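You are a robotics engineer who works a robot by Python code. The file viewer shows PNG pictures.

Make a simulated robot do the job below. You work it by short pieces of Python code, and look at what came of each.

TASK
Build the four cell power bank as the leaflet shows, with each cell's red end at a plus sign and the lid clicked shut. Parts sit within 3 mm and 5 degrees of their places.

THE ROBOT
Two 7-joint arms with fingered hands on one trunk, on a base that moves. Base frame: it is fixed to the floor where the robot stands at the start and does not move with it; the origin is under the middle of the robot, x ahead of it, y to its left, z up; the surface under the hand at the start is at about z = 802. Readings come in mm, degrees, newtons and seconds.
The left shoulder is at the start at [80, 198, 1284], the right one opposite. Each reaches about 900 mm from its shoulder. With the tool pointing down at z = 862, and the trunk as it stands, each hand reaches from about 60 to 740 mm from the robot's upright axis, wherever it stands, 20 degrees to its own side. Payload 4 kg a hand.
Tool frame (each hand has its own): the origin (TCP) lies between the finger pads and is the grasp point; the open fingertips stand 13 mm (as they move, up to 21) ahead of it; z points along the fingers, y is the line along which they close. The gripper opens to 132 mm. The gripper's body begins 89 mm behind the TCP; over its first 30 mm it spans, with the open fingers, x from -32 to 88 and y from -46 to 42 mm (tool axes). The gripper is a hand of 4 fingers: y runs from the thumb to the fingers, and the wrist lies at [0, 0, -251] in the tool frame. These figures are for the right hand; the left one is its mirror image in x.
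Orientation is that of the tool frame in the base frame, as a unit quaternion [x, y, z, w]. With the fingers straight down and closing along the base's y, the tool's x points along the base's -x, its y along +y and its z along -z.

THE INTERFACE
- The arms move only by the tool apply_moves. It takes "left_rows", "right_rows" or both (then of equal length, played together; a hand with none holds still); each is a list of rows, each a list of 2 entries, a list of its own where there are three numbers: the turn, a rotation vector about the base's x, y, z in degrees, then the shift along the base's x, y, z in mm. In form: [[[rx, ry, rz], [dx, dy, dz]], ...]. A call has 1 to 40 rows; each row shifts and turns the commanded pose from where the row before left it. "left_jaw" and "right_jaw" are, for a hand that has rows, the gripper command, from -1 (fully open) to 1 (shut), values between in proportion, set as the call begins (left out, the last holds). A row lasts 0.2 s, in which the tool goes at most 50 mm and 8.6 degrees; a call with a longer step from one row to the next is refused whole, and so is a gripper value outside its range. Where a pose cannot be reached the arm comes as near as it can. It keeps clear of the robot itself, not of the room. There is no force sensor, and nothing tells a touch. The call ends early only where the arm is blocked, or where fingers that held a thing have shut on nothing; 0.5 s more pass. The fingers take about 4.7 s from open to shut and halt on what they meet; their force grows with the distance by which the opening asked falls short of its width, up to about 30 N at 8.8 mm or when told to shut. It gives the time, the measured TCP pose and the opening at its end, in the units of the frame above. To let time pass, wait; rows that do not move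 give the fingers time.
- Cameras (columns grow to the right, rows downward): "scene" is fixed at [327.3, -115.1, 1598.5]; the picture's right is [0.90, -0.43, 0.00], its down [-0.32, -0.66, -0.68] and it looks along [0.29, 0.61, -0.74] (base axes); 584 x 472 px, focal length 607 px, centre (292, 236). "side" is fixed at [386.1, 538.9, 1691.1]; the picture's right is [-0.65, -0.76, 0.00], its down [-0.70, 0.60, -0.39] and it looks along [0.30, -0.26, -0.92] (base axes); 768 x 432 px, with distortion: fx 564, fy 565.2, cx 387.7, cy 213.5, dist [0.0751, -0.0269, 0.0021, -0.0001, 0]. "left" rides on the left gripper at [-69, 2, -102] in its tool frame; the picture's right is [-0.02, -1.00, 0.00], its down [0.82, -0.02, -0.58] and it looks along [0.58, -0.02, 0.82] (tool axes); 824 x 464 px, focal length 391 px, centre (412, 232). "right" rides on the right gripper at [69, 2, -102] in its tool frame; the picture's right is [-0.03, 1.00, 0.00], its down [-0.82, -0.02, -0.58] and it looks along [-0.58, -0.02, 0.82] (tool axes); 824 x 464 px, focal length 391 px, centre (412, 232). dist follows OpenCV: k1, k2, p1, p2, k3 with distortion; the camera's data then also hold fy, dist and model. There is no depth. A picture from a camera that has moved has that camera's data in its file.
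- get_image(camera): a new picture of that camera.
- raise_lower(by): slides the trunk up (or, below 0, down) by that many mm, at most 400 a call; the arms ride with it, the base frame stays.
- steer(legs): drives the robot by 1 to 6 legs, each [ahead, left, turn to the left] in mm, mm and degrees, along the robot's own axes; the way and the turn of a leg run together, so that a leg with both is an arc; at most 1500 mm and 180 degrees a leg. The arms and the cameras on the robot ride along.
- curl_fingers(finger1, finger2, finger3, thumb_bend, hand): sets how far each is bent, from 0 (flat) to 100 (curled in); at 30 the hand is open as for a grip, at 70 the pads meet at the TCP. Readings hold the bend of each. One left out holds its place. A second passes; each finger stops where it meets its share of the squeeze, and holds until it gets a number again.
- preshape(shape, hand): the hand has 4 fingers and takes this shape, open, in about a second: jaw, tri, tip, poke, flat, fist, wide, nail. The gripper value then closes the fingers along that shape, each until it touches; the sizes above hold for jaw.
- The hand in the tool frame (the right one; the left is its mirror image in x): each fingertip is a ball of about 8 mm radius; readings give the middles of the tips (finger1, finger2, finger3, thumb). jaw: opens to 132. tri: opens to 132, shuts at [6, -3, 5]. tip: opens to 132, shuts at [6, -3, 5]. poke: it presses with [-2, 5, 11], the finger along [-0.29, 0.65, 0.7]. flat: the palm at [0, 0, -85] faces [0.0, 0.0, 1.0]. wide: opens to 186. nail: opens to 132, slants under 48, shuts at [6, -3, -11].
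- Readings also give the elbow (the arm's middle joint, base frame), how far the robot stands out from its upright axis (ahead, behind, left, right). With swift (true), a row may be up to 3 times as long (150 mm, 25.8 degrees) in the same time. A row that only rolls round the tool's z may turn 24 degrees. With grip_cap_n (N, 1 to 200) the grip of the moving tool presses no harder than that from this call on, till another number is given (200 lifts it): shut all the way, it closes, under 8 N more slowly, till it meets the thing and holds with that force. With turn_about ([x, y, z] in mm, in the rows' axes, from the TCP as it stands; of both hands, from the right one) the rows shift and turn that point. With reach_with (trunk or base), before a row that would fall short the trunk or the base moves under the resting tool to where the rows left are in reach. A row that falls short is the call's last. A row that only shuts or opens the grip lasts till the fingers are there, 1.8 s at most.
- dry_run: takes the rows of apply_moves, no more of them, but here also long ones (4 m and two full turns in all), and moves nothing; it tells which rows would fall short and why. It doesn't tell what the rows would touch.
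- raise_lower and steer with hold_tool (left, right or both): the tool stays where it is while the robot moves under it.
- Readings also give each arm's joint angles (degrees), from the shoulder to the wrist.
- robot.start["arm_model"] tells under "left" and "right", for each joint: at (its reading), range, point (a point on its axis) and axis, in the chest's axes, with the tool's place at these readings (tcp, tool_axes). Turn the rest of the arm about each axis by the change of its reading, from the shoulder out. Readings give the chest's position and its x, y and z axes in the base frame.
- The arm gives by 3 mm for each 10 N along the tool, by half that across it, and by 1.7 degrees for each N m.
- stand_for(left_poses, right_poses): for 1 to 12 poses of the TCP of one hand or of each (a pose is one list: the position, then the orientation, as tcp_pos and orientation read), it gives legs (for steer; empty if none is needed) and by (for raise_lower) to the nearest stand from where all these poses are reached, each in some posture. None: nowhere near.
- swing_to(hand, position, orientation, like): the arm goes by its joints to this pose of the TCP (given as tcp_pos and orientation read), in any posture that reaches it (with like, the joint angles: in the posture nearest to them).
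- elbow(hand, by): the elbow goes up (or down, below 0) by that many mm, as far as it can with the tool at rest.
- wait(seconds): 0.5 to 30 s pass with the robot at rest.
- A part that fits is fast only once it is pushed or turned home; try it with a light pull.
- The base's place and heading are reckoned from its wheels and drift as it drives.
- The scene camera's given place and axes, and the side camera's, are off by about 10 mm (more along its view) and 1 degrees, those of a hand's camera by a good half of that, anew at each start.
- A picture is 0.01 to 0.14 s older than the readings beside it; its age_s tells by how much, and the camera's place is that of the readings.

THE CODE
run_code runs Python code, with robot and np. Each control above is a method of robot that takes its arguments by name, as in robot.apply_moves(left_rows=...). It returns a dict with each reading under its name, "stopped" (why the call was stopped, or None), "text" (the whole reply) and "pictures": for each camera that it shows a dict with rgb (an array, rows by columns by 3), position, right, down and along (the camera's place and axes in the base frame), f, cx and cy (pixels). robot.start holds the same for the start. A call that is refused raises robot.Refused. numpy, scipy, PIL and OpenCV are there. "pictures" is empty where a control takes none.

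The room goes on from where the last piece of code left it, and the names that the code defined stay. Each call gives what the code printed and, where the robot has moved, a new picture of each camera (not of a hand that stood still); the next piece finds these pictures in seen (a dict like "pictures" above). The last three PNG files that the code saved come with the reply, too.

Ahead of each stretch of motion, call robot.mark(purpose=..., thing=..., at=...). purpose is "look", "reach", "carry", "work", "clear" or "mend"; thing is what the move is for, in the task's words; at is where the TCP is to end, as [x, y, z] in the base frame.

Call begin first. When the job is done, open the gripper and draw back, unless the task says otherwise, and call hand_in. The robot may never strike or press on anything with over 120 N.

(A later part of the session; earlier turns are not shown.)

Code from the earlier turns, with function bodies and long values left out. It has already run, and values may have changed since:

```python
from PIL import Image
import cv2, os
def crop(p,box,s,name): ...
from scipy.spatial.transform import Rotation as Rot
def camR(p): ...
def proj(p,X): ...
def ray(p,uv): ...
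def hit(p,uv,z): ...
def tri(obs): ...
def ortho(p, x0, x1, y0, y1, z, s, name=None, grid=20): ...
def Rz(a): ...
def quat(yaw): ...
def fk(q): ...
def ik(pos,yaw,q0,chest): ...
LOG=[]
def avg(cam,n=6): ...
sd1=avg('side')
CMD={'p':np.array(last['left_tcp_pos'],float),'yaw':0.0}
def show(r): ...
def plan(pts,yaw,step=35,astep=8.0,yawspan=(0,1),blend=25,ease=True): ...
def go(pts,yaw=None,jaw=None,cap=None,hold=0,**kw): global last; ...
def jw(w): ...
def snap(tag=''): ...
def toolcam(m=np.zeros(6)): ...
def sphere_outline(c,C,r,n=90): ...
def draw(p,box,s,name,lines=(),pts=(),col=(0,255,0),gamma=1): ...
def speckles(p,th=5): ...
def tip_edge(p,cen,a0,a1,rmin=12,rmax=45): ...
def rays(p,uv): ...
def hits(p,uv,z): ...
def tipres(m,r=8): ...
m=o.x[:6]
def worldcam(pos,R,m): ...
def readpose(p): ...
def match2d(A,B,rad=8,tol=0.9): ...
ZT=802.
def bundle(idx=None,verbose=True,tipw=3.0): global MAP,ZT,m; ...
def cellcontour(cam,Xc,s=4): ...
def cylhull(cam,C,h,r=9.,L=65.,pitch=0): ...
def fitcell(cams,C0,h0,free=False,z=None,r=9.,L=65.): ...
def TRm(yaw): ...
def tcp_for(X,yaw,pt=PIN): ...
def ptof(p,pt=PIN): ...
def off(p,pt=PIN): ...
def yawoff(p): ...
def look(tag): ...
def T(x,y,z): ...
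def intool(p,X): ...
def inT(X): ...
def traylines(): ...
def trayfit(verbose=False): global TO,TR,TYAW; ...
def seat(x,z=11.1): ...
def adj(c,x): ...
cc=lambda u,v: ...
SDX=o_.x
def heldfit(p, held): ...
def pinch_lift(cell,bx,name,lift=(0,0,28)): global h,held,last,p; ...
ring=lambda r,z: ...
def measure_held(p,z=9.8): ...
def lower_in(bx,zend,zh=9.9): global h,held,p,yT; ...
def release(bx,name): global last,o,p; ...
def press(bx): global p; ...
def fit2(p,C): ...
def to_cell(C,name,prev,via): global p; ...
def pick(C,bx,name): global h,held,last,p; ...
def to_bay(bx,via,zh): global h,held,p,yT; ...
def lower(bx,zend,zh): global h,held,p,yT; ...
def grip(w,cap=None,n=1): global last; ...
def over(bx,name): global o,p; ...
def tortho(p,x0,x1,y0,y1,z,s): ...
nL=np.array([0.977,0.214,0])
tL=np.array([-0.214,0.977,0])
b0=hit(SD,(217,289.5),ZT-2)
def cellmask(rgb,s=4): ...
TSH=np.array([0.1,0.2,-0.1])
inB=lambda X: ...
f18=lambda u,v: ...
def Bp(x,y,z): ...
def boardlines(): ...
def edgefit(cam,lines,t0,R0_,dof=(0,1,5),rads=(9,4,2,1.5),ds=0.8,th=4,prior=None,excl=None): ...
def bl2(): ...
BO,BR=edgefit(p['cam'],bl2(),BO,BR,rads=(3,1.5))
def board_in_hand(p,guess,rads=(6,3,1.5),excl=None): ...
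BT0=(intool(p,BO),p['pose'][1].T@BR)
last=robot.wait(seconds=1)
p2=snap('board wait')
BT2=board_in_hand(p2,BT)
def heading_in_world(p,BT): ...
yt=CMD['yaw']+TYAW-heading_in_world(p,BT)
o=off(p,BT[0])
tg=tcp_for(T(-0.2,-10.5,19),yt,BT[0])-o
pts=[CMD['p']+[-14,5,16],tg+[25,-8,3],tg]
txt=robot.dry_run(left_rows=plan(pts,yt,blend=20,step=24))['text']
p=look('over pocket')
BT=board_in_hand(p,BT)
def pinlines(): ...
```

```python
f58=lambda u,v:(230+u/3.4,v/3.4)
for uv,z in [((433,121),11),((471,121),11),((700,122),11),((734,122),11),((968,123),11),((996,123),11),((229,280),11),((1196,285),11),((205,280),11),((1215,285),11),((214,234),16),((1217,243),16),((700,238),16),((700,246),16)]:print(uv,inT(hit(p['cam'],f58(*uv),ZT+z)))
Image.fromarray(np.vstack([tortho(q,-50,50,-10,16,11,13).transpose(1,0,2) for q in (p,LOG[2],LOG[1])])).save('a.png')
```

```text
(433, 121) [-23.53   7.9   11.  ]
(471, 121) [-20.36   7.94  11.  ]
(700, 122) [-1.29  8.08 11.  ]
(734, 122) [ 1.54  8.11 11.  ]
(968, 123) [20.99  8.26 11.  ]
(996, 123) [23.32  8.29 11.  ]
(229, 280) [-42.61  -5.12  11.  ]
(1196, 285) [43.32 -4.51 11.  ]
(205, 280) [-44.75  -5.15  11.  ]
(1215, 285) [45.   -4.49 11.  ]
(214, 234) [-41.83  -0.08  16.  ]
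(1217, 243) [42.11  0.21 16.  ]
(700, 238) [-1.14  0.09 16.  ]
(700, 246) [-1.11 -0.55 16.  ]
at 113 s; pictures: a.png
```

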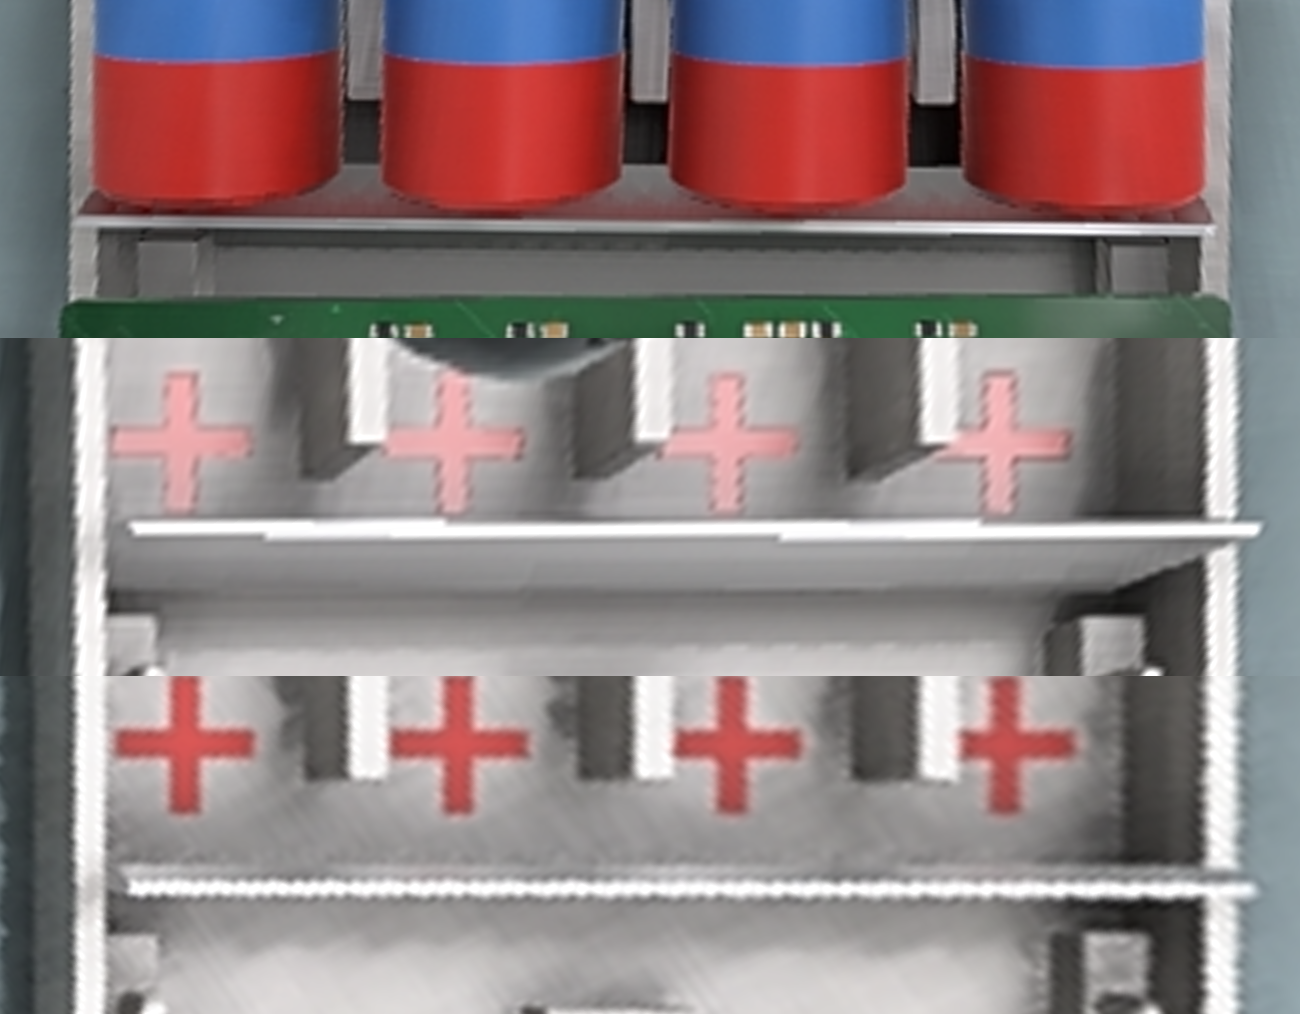

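```python
TSH=TSH+[0.12,0.03,0.28];trayfit()
def pinlines():
    t=np.linspace(0,2*np.pi,20)
    return [np.c_[x+r*np.cos(t),-9.75+r*np.sin(t),np.full(20,z)]@TR.T+TO for x in(-38.5,38.5) for r,z in((.7,10),)]
def bstep(z,step=3.5):
    global p,BT,yt
    yt=CMD['yaw']+TYAW-heading_in_world(p,BT)
    tg=tcp_for(T(0,-9.75,z),yt,BT[0])-off(p,BT[0]);assert np.linalg.norm((tg-CMD['p'])[:2])<3 and abs(yt-CMD['yaw'])<1.5
    go(tg,yaw=yt,step=step)
    p=look('board %g'%z);trayfit();BT=board_in_hand(p,BT)
    e=inT(ptof(p,BT[0]));print('board in tray',e,heading_in_world(p,BT)-TYAW)
    draw(p,(260,40,620,210),4,'a.png',[proj(p['cam'],l) for l in traylines()[:1]+pinlines()],gamma=.8);return e
e=bstep(12)
```

```text
tray [531.67 423.51 801.72] 11.759145899102938
t 113.9 stop None tcp [539.7 389.4 829.9] cmd [539.52 389.78 830.27] yaw 101.86 (-258.21) tilt [-0.09  0.07] w 59.3 tip
  tips [[-18.0, 39.7, 5.5], [18.6, 34.2, 4.6], [18.0, -32.3, 4.6], [-17.8, -38.6, 6.2]] bend [50.0, 54.0, 55.0, 51.0] q [32.5, -21.5, 50.7, 79.8, 53.7, -139.7, -147.0] chest [164.8, 1.9, 1300.9]
pic 59 board 12
m [ 5.01  5.53  2.95 -0.11  0.11  0.55] +- [0.11 0.11 0.33 0.02 0.02 0.05] ZT 801.7357922448555 0.36313838763800904 med px 0.04046124812466427 tip 0.6184841154931242
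d [-0.38  0.16 -0.33 -0.01 -0.02 -0.01] off [-0.42 -0.   -1.68] rot [0.06 0.02 0.1 ] 6.1s
tray [531.68 423.5  801.74] 11.760825232532872
edgefit [-0.14  0.66  1.34  0.37  1.42 -0.31] n 274 / 292 med 0.17
board in tool [-26.51  -0.03  13.48] [ 1.3   1.12 -0.24]
board in tray [ 0.14 -8.24 13.39] -0.10244219701566237
at 114 s; pictures: scene, left, side, a.png
```

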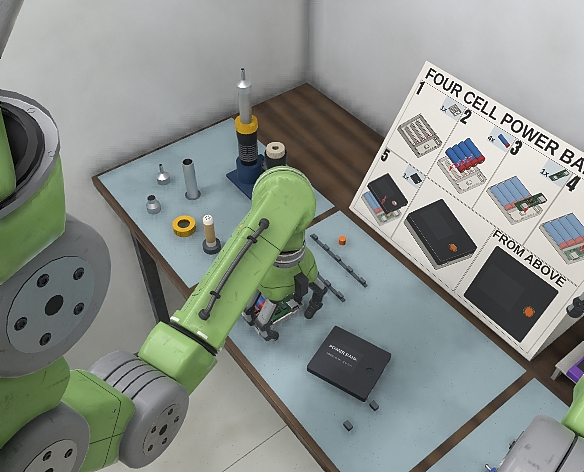

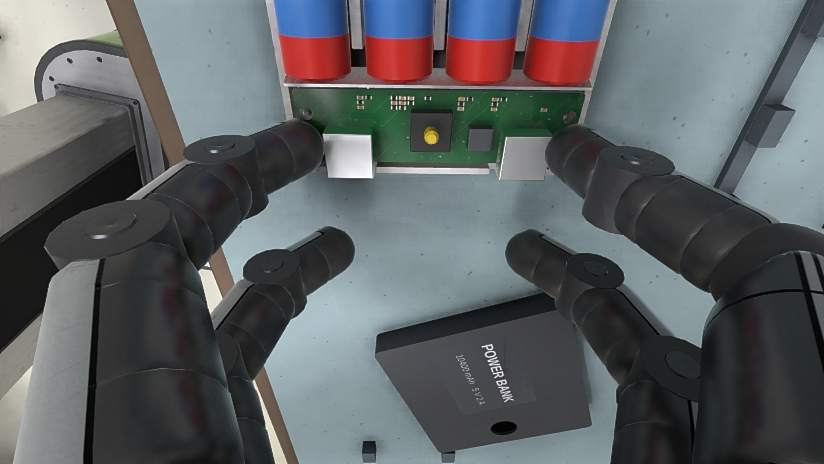

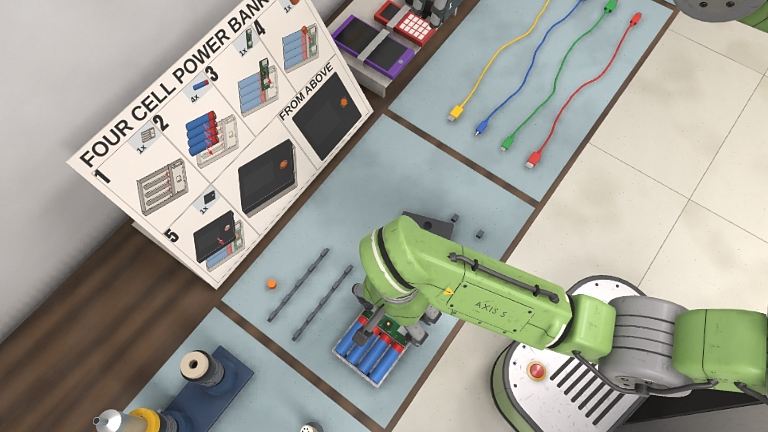

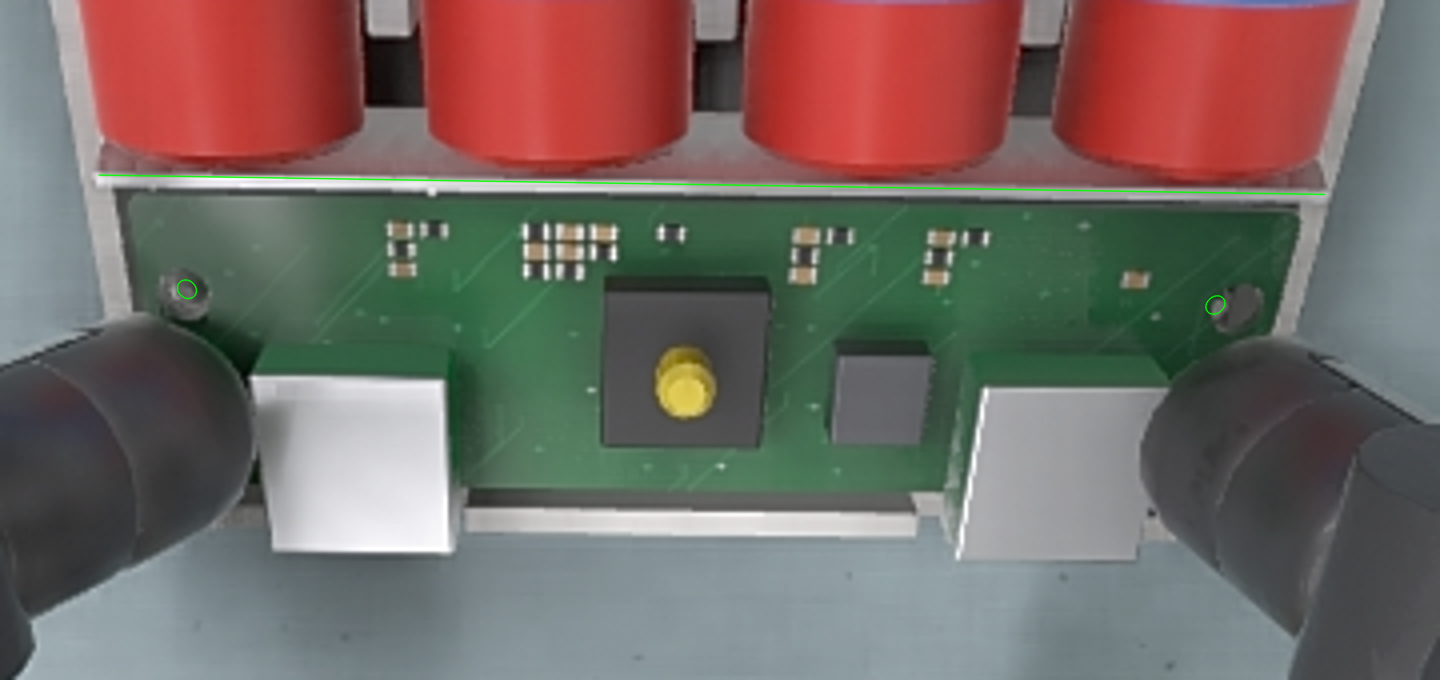

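```python
_bl2=bl2
def bl2():
    L=_bl2();return L[:3]+L[6:]
for uv in [(186,295),(1237,308)]:print(inT(hit(p['cam'],(260+uv[0]/4,40+uv[1]/4),ZT+13.65)))
BT=board_in_hand(p,BT2,rads=(3,1.5));e=inT(ptof(p,BT[0]));print(e,heading_in_world(p,BT)-TYAW)
assert abs(BT[0][2]-14.8)<0.6
yt=CMD['yaw'];tg=tcp_for(T(0,-9.7,8.3),yt,BT[0])-off(p,BT[0]);d=tg-CMD['p'];print(d)
go([CMD['p']+[d[0],d[1],-1.2],tg],step=1.5,blend=0.5)
p=look('board on pins');trayfit();BT=board_in_hand(p,BT,rads=(4,2,1.5))
e=inT(ptof(p,BT[0]));print('board in tray',e,heading_in_world(p,BT)-TYAW)
draw(p,(260,40,620,210),4,'a.png',[proj(p['cam'],l) for l in traylines()[:1]+pinlines()],gamma=.8);
```

```text
[-37.65  -8.95  13.65]
[38.68 -8.72 13.65]
edgefit [ 0.25  0.4   0.39 -1.45  0.41 -0.12] n 162 / 174 med 0.22
board in tool [-26.04  -0.23  14.4 ] [ 1.31  0.67 -0.11]
[ 0.35 -8.72 12.46] 0.02285101673061085
[-0.13 -1.03 -4.16]
t 115.5 stop None tcp [538.8 389.  826.3] cmd [539.38 388.74 826.12] yaw 101.77 (-258.21) tilt [0.07 0.09] w 60.7 tip
  tips [[-18.0, 39.7, 5.5], [18.4, 35.9, 5.4], [18.2, -35.2, 5.7], [-17.9, -39.8, 4.9]] bend [51.0, 53.0, 53.0, 51.0] q [32.5, -21.4, 50.1, 80.0, 53.2, -139.0, -147.7] chest [163.8, 1.0, 1302.1]
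pic 60 board on pins
m [ 5.    5.53  2.94 -0.11  0.1   0.54] +- [0.11 0.11 0.33 0.02 0.02 0.05] ZT 801.7601583456756 0.36240126193837546 med px 0.040443584419777995 tip 0.6184651659122706
d [-0.37  0.79 -0.26  0.16 -0.05  0.  ] off [-0.67  0.53  0.3 ] rot [ 0.24 -0.11 -0.02] 5.7s
tray [531.7  423.49 801.76] 11.76229399095942
edgefit [ 0.2  -0.01 -0.04 -0.06 -0.59  0.26] n 159 / 174 med 0.19
board in tool [-26.04  -0.44  14.45] [1.25 0.08 0.14]
board in tray [ 0.1  -9.09 10.24] 0.13967384350244494
at 116 s; pictures: scene, side, a.png
```

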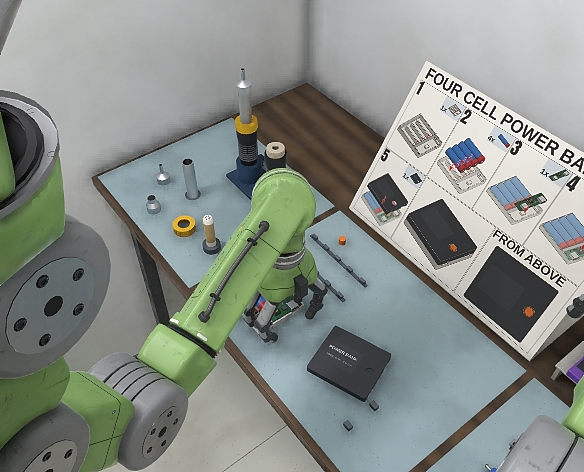

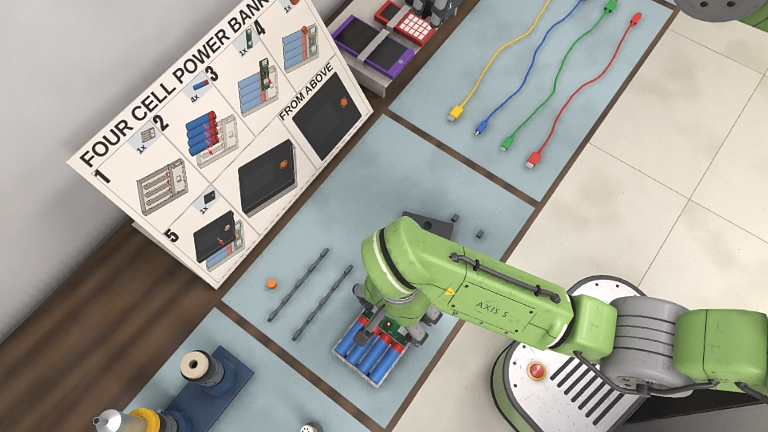

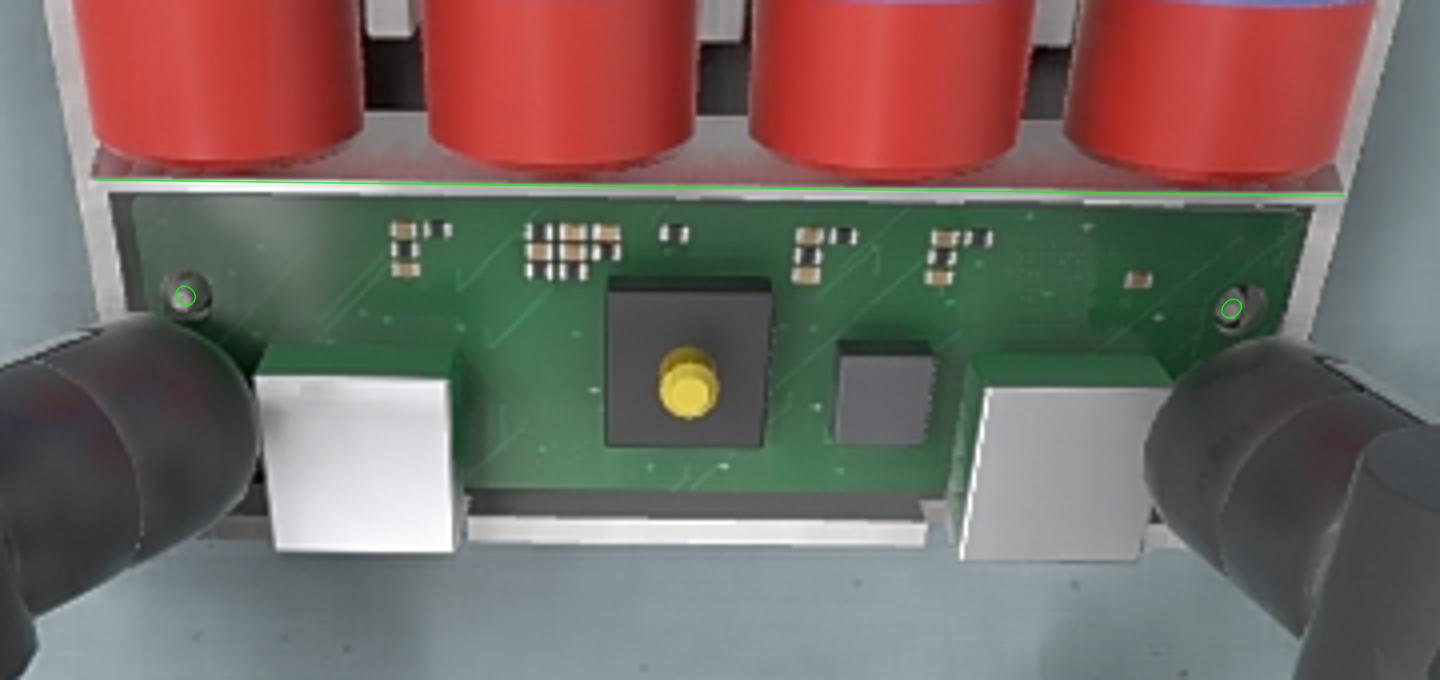

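```python
robot.mark(purpose="clear",thing="circuit board",at=[float(v) for v in CMD['p']+[0,0,1.8]])
go(CMD['p']+[0,-0.2,1.8],jaw=jw(74),step=2,hold=2)
p=look('board released');trayfit()
def board_in_tray(p,zs=(5.6,7,8.5,10)):
    best=None
    for z in zs:
        t,R=edgefit(p['cam'],bl2(),T(0,-9.7,z),TR,dof=range(6),rads=(4,2,1.5))
        print('  board in tray',inT(t),Rot.from_matrix(TR.T@R).as_rotvec(degrees=True))
    return t,R
t,R=board_in_tray(p,(9,7,5.6))
draw(p,(260,40,620,210),4,'a.png',[proj(p['cam'],l) for l in traylines()[:1]+pinlines()],gamma=.8);
draw(p,(260,40,620,210),4,'b.png',[proj(p['cam'],l@R.T+t) for l in boardlines()],gamma=.8);
```

```text
t 116.6 stop None tcp [538.8 388.9 826. ] cmd [539.38 388.54 827.92] yaw 101.61 (-258.21) tilt [-0.14 -0.18] w 72.9 tip
  tips [[-18.2, 43.2, 5.6], [17.3, 44.0, 5.1], [18.4, -44.1, 5.5], [-18.1, -44.8, 5.1]] bend [49.0, 48.0, 48.0, 48.0] q [32.5, -21.5, 50.4, 79.6, 53.7, -139.5, -147.4] chest [164.7, 1.8, 1301.7]
pic 61 board released
m [ 5.    5.53  2.93 -0.11  0.1   0.54] +- [0.11 0.11 0.33 0.02 0.02 0.05] ZT 801.7601872492525 0.36166783781057793 med px 0.040722189345346174 tip 0.6188271277906187
d [-0.15  0.03  0.12 -0.02  0.04  0.01] off [-1.07  0.25 -1.76] rot [-0.19  0.22 -0.1 ] 3.9s
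tray [531.7  423.49 801.76] 11.762724051910247
edgefit [ 0.61  1.88  4.46  3.06 -7.55  2.19] n 77 / 174 med 0.31
  board in tray [ 0.61 -7.82 13.46] [ 3.06 -7.55  2.19]
edgefit [ 0.74  0.14  1.55  1.14 -1.59  0.45] n 62 / 174 med 0.24
  board in tray [ 0.74 -9.56  8.55] [ 1.14 -1.59  0.45]
edgefit [-0.91 -1.18 -1.34 -2.37 -0.37  1.56] n 52 / 174 med 0.17
  board in tray [ -0.91 -10.88   4.26] [-2.37 -0.37  1.56]
at 117 s; pictures: scene, left, side, a.png, b.png
```

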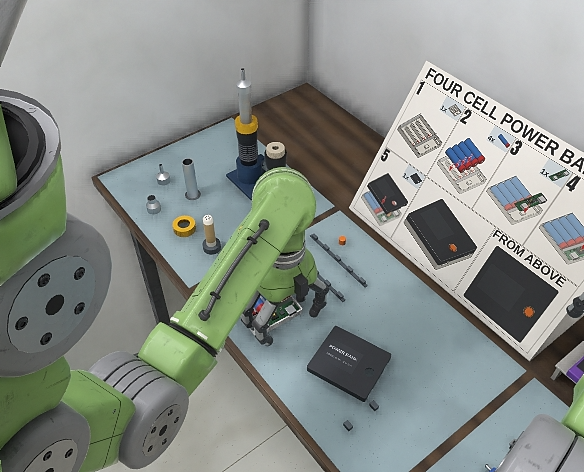

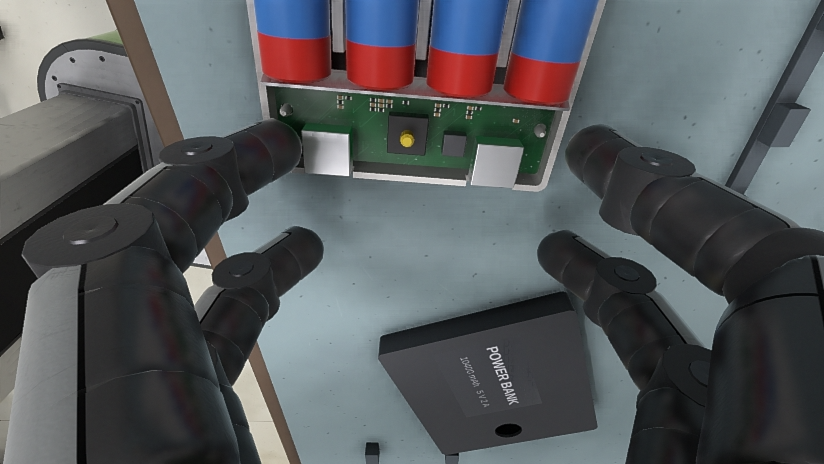

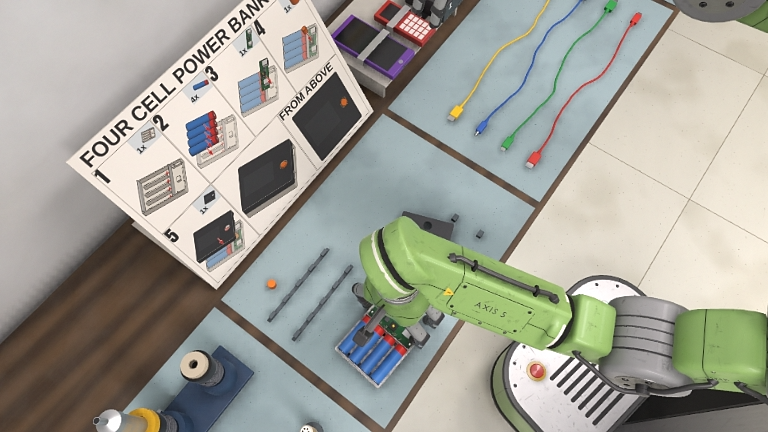

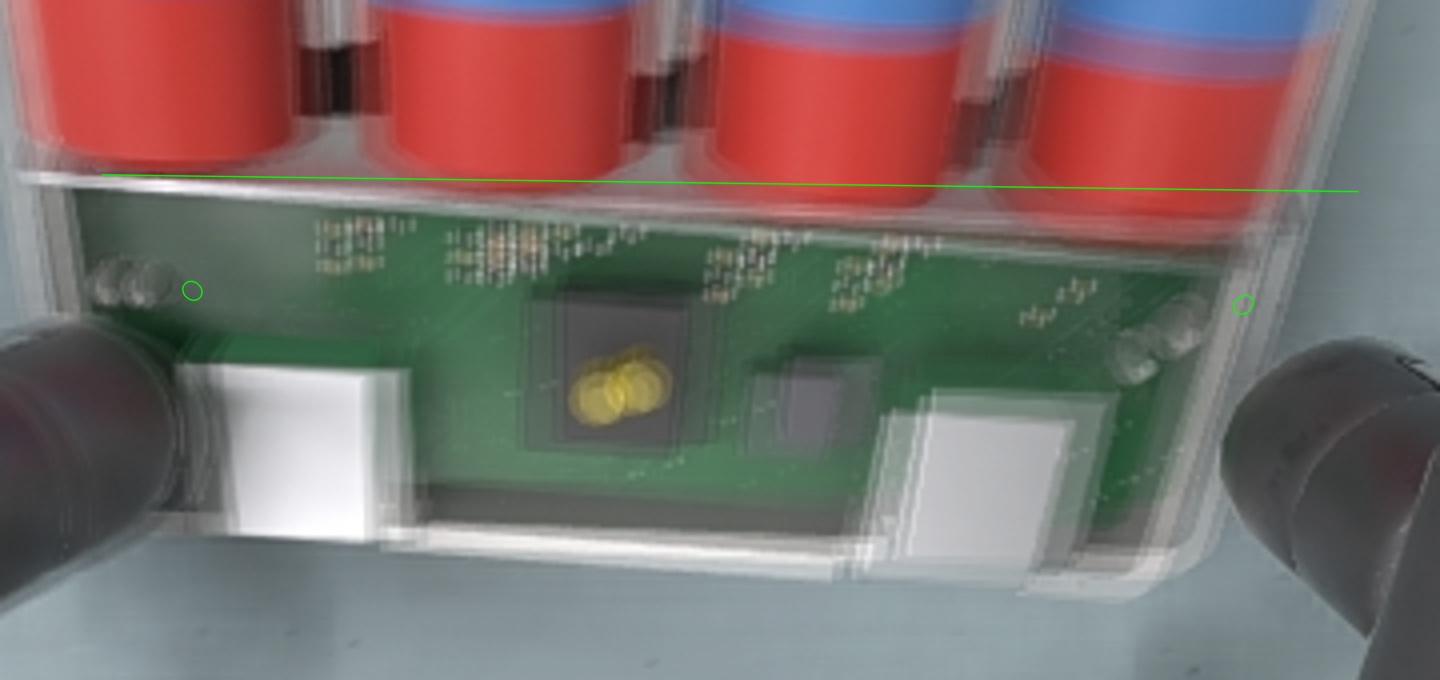

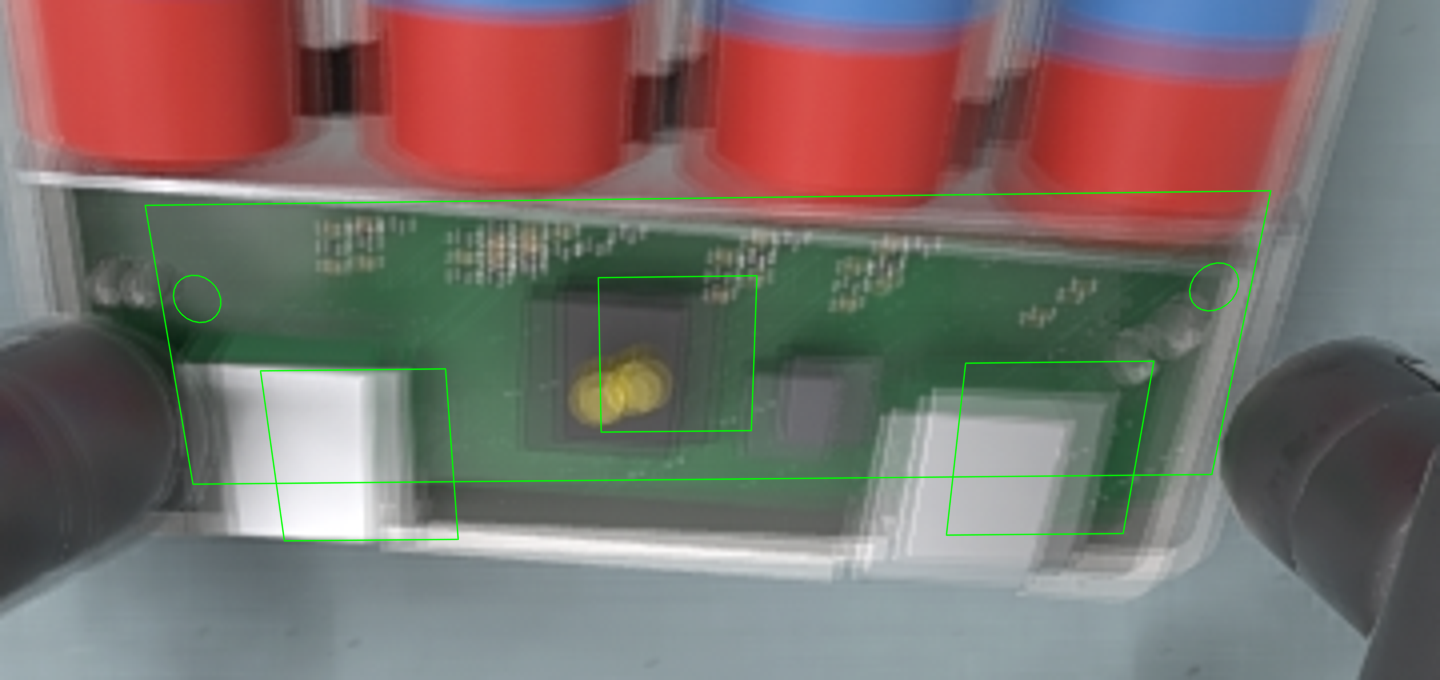

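```python
LOG.pop()
p=look('board released');trayfit()
c=p['cam'];a_,b_=hit(c,(285,112),ZT+10),hit(c,(541,133),ZT+10);print(inT(a_),inT(b_),np.linalg.norm(a_-b_))
yw=np.degrees(np.arctan2(*(b_-a_)[1::-1]));R_=Rz(yw).as_matrix();t_=(a_+b_)/2-R_@[0,-9.75,10]
def tl2():
    return [np.array(l,float) for l in ([(-44.85,-12,11),(-44.85,22,11)],[(44.85,-24,11),(44.85,22,11)],[(-17,-28.7,11),(17,-28.7,11)],[(-17,-26.6,11),(17,-26.6,11)],[(-40,-0.65,16),(40,-0.65,16)])]
edgefit(LOG[60]['cam'],tl2(),TO,TR,rads=(3,1.5))
def settray(t,R):
    global TSH
    TSH=np.zeros(3);trayfit();d=inT(t);TSH=np.array([d[0],d[1],Rot.from_matrix(TR.T@R).as_rotvec(degrees=True)[2]]);trayfit();print('tray now',TO,TYAW,'shift',TSH)
settray(*edgefit(c,tl2(),t_,R_,rads=(3,2,1.5)))
t,R=board_in_tray(p,(8,6.5,5.6))
draw(p,(240,40,600,210),4,'a.png',[proj(p['cam'],l) for l in [q@TR.T+TO for q in tl2()]+pinlines()],gamma=.8);
draw(p,(240,40,600,210),4,'b.png',[proj(p['cam'],l@R.T+t) for l in boardlines()],gamma=.8);
```

```text
pic 61 board released
m [ 5.    5.54  2.93 -0.11  0.1   0.54] +- [0.11 0.11 0.33 0.02 0.02 0.05] ZT 801.7617466121812 0.3616593669206978 med px 0.04065654785225807 tip 0.6202418556528349
d [-0.77  0.09  0.6  -0.02  0.05  0.05] off [-1.44 -0.01 -1.53] rot [-0.2  0.2 -0.1] 6.1s
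tray [531.71 423.49 801.76] 11.761196311368272
[-45.75  -9.87  10.  ] [ 30.46 -15.24  10.  ] 76.39057003699381
edgefit [ 0.07 -0.11 -0.05] n 218 / 273 med 0.28
edgefit [-0.46 -0.52 -0.53] n 214 / 273 med 0.25
tray [531.71 423.49 801.76] 11.761196311368272
tray [531.71 423.49 801.76] 11.761196311368272
tray now [525.27 418.96 801.76] 7.381782167281192 shift [-7.23 -3.11 -4.38]
edgefit [-0.34  0.39 -1.47  1.38 -0.8   0.66] n 165 / 174 med 0.18
  board in tray [-0.34 -9.31  6.53] [ 1.38 -0.8   0.66]
edgefit [-0.34  0.4   0.05  1.39 -0.78  0.65] n 165 / 174 med 0.18
  board in tray [-0.34 -9.3   6.55] [ 1.39 -0.78  0.65]
edgefit [-0.33  0.37  0.89  1.36 -0.74  0.62] n 165 / 174 med 0.19
  board in tray [-0.33 -9.33  6.49] [ 1.36 -0.74  0.62]
at 117 s; pictures: a.png, b.png
```

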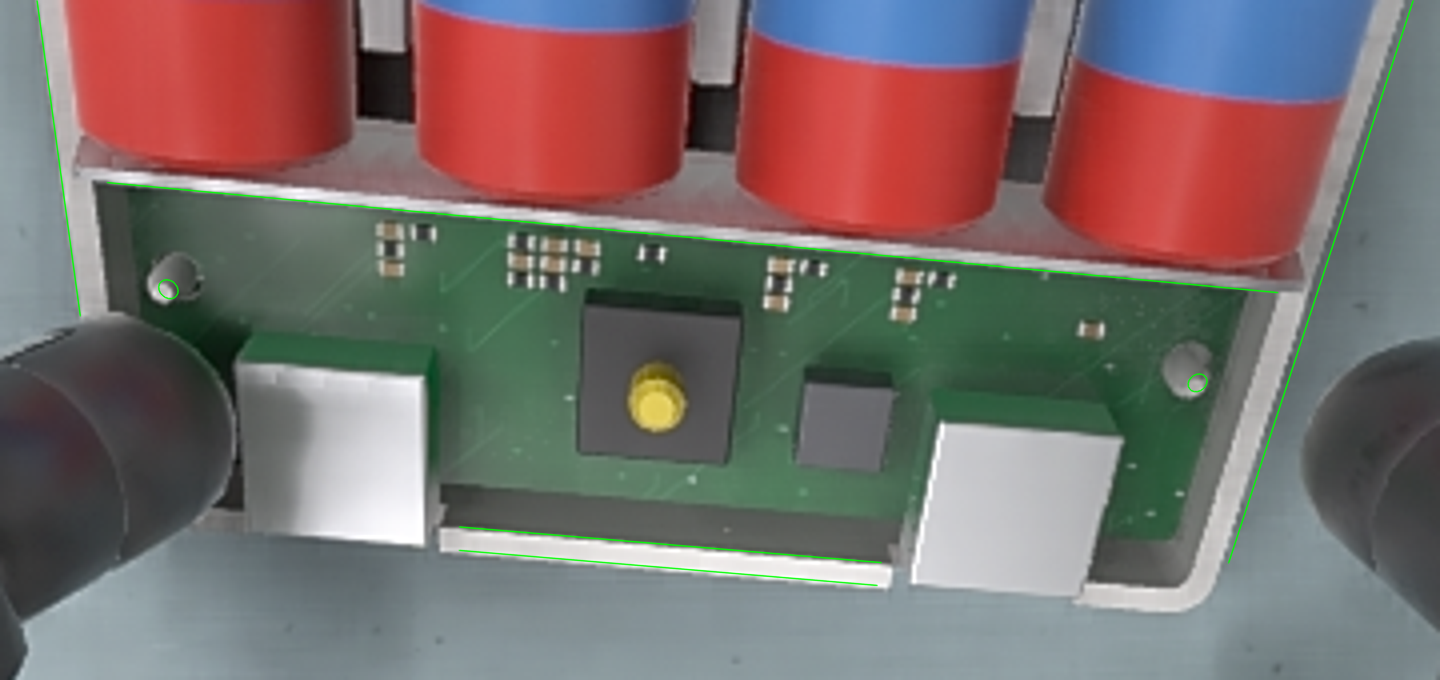

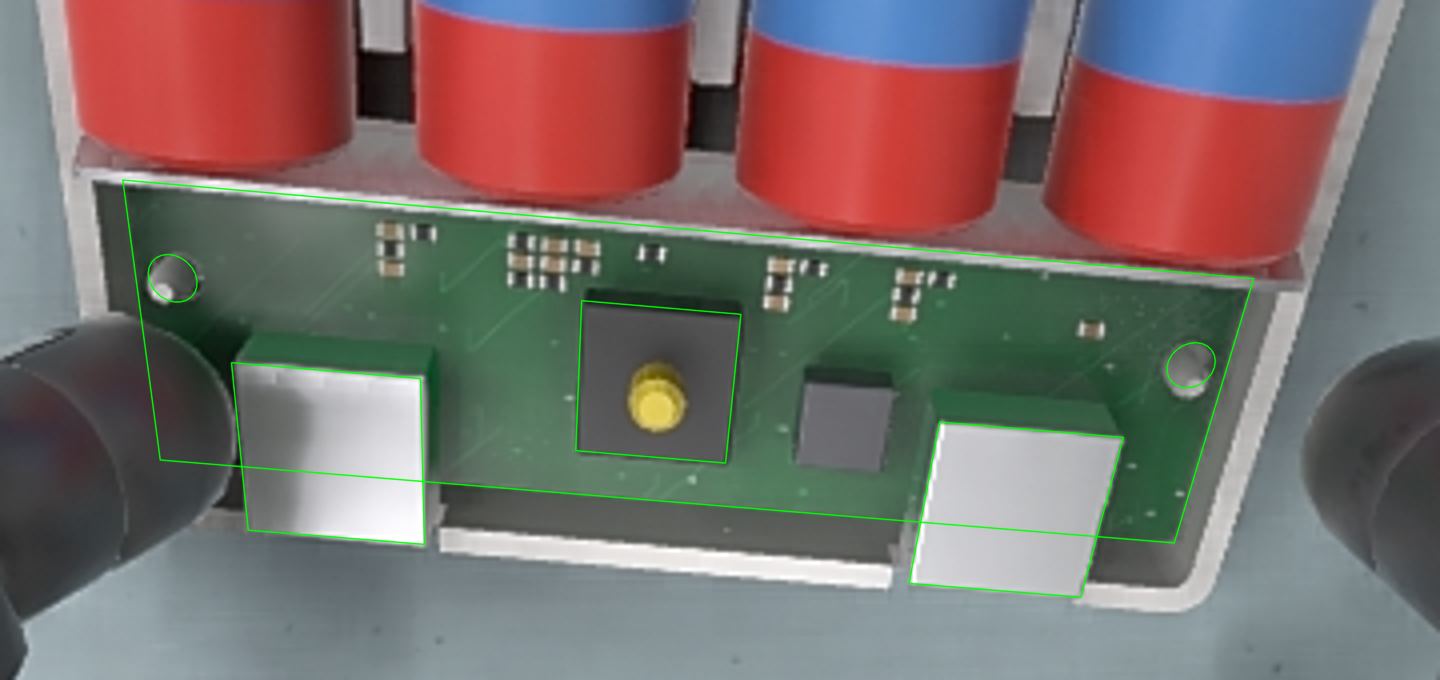

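```python
o=off(p);yt=TYAW-270+0.1
robot.mark(purpose="work",thing="circuit board",at=[float(v) for v in tcp_for(T(0,-17.5,21.5),yt)])
go(CMD['p']+[0,0,8],step=8)
go(tcp_for(T(0,-17.5,28),yt)-o,yaw=yt,jaw=jw(40),cap=12,step=1.7,hold=2)
p=look('over usb');trayfit();e=inT(ptof(p));print(e);o=off(p)
edgefit(p['cam'],tl2(),TO,TR,rads=(3,1.5))
assert abs(e[0])<2.5 and abs(e[1]+17.5)<2.5 and last['left_width']<44
go(tcp_for(T(0,-17.5,16.5),yt)-o,step=3)
p=look('press board');trayfit();print(inT(ptof(p)),[inT(ptof(p,t)) for t in p['tips'][[0,3]]])
draw(p,(260,40,620,210),4,'a.png',[proj(p['cam'],l) for l in [q@TR.T+TO for q in tl2()]+pinlines()]+[proj(p['cam'],l@R.T+t) for l in boardlines()[-1:]],gamma=.8);
```

```text
t 117.7 stop None tcp [538.6 388.4 833.5] cmd [539.38 388.54 835.92] yaw 101.77 (-258.21) tilt [-0.13 -0.34] w 75.3 tip
  tips [[-18.4, 46.1, 4.9], [17.3, 44.0, 5.1], [17.8, -44.6, 4.9], [-18.1, -44.8, 5.1]] bend [47.0, 48.0, 48.0, 47.0] q [32.5, -22.1, 52.1, 79.4, 55.0, -141.2, -146.0] chest [164.2, 1.7, 1301.7]
t 120.1 stop None tcp [530.5 385.2 834.1] cmd [531.3  383.77 836.3 ] yaw 97.22 (-262.52) tilt [-0.06 -0.41] w 38.4 tip
  tips [[-19.1, 27.4, 5.9], [17.7, 27.5, 4.7], [17.9, -28.3, 5.4], [-18.6, -28.0, 6.3]] bend [58.0, 58.0, 58.0, 58.0] q [32.8, -23.8, 52.2, 81.5, 55.9, -142.1, -149.9] chest [164.2, 1.7, 1301.7]
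pic 62 over usb
m [ 5.    5.54  2.93 -0.11  0.1   0.54] +- [0.11 0.11 0.33 0.02 0.02 0.05] ZT 801.7406890729008 0.36101539095266877 med px 0.04070083168511926 tip 0.619555212620924
d [ 0.35 -0.05  0.88 -0.    0.01  0.04] off [-0.79  0.7  -1.92] rot [-0.36  0.06 -0.15] 6.5s
tray [531.71 423.49 801.74] 11.761059916079194
[  0.74 -16.88  27.64]
edgefit [-0.73 -0.06 -0.14] n 227 / 273 med 0.21
t 121.7 stop None tcp [529.6 383.1 829.4] cmd [530.64 383.06 825.16] yaw 97.54 (-262.52) tilt [0.23 0.26] w 39.8 tip
  tips [[-18.1, 28.3, 5.2], [17.7, 27.5, 4.7], [17.9, -28.3, 5.4], [-18.4, -27.0, 5.2]] bend [58.0, 58.0, 58.0, 58.0] q [32.4, -23.3, 50.5, 82.2, 54.0, -140.1, -151.2] chest [162.9, 0.9, 1302.0]
pic 63 press board
m [ 5.    5.53  2.94 -0.11  0.1   0.54] +- [0.11 0.11 0.33 0.02 0.02 0.05] ZT 801.7079853650077 0.36042673128751956 med px 0.04078088383725896 tip 0.6176920631031084
d [ 1.05 -0.1   0.34 -0.04 -0.02 -0.1 ] off [0.45 0.44 4.45] rot [ 0.24 -0.2  -0.1 ] 7.1s
tray [531.67 423.48 801.71] 11.763922526772847
[  1.22 -17.92  22.9 ] [array([-27.08, -17.82,  22.59]), array([ 28.22, -17.52,  22.81])]
at 122 s; pictures: scene, left, side, a.png
```

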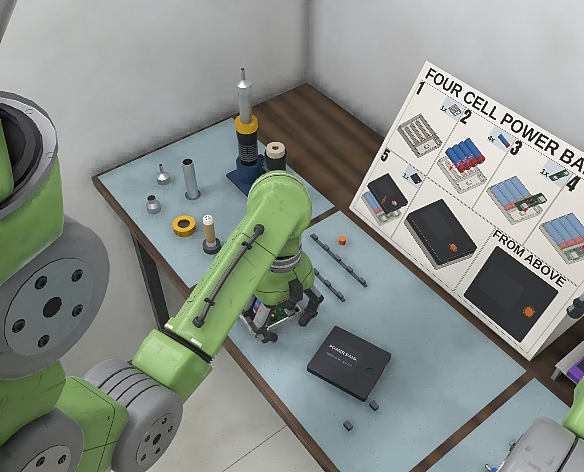

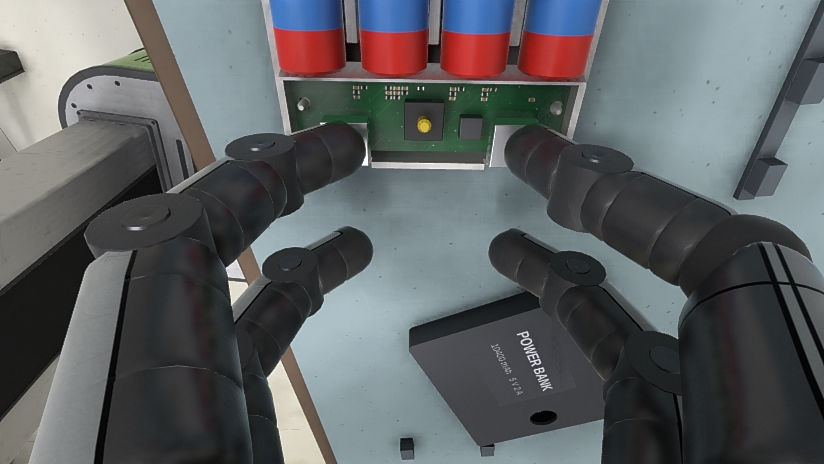

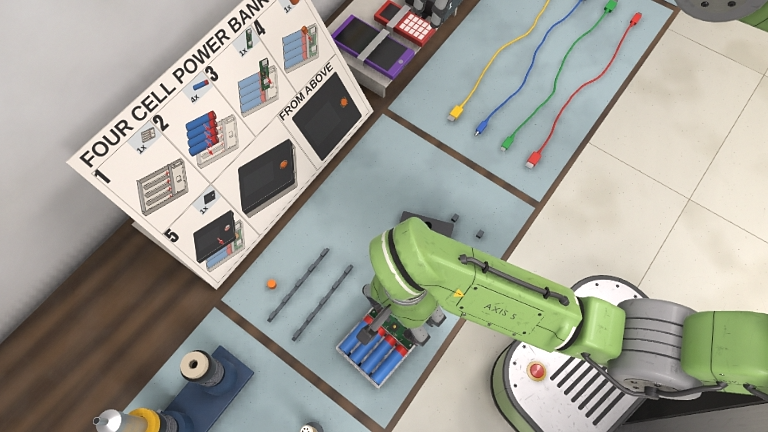

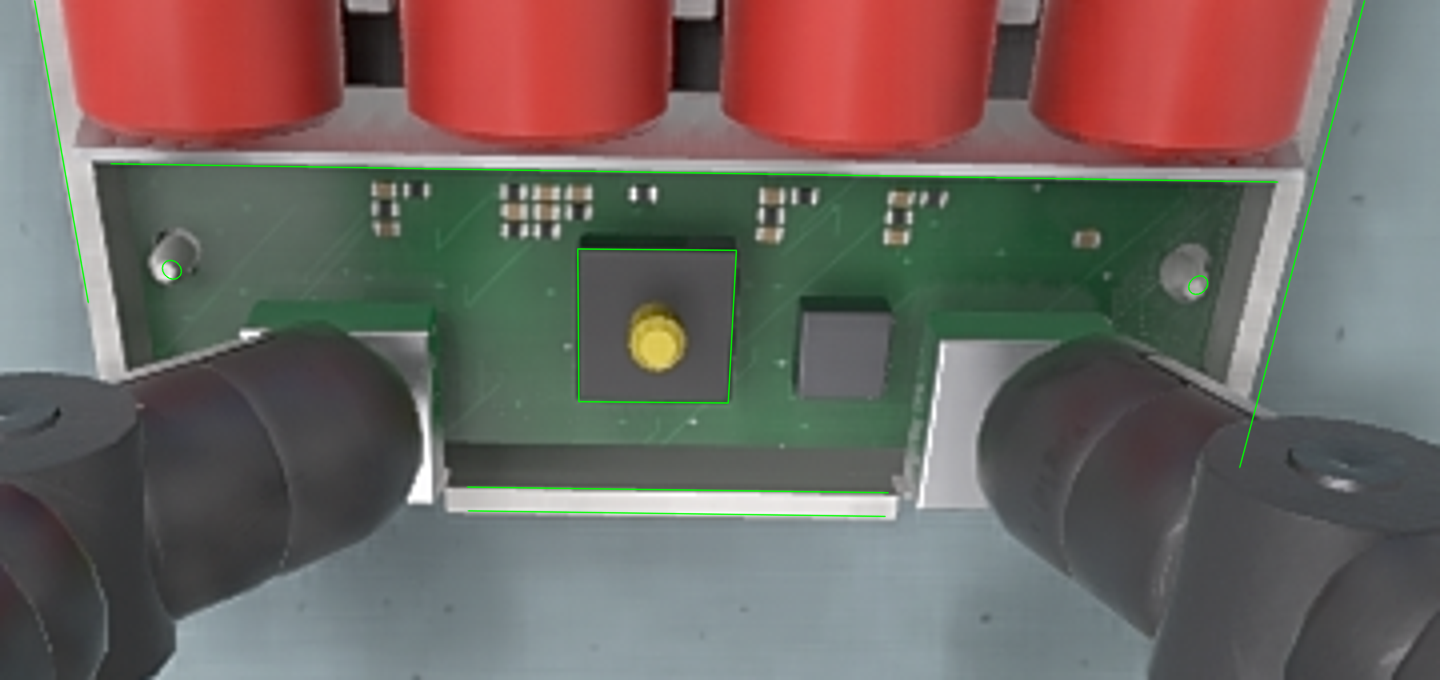

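```python
for a_,b_ in [((1050,224),(318,551)),((1126,227),(255,550)),((1092,344),(241,467)),((1022,341),(306,470))]:
    X,e=tri([(LOG[33]['cam'],(230+a_[0]/3,a_[1]/3)),(LOG[47]['cam'],(200+b_[0]/3,40+b_[1]/3))]);print('pedestal top',X[2]-ZT,np.abs(e).max())
t,R=board_in_tray(LOG[62],(6,))
ims=[]
for i in (2,3,16,18,45):
    c=LOG[i]['cam'];u,v=proj(c,[705.5,508.3,ZT+6]).round().astype(int);print(i,u-25,v-25)
    ims.append(draw(LOG[i],(u-25,v-25,u+25,v+25),10,None))
Image.fromarray(np.vstack([np.hstack(ims[:3]),np.hstack(ims[3:]+[ims[0]*0])])).save('a.png')
# leaflet, flattened
u_=-tL;w_=nL*np.sin(np.radians(40))+np.array([0,0,np.cos(np.radians(40))])
def flat(c,a0,a1,h0,h1,s):
    A,Hh=np.meshgrid(a0+(np.arange(int((a1-a0)*s))+.5)/s,h1-(np.arange(int((h1-h0)*s))+.5)/s)
    uv=proj(c,b0+A[...,None]*u_+Hh[...,None]*w_).astype(np.float32)-.5
    return cv2.remap(np.asarray(c['rgb']),uv[...,0],uv[...,1],cv2.INTER_CUBIC)
Image.fromarray(flat(adj(sd1,SDX),-5,430,-5,300,3.3)).save('b.png')
crop(LOG[5],(400,325,630,464),6,'c.png')
```

```text
pedestal top 5.457649985973262 0.6694708863398091
pedestal top 5.481545022863315 1.046018909589975
pedestal top 5.429762704369978 0.06079935092452615
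pedestal top 5.645314664406783 0.27331853883652
edgefit [-0.49  0.24  0.34  1.39 -0.58  0.38] n 142 / 174 med 0.15
  board in tray [-0.49 -9.46  6.34] [ 1.39 -0.58  0.38]
2 255 159
3 527 140
16 292 344
18 284 396
45 407 408
at 122 s; pictures: a.png, b.png, c.png
```

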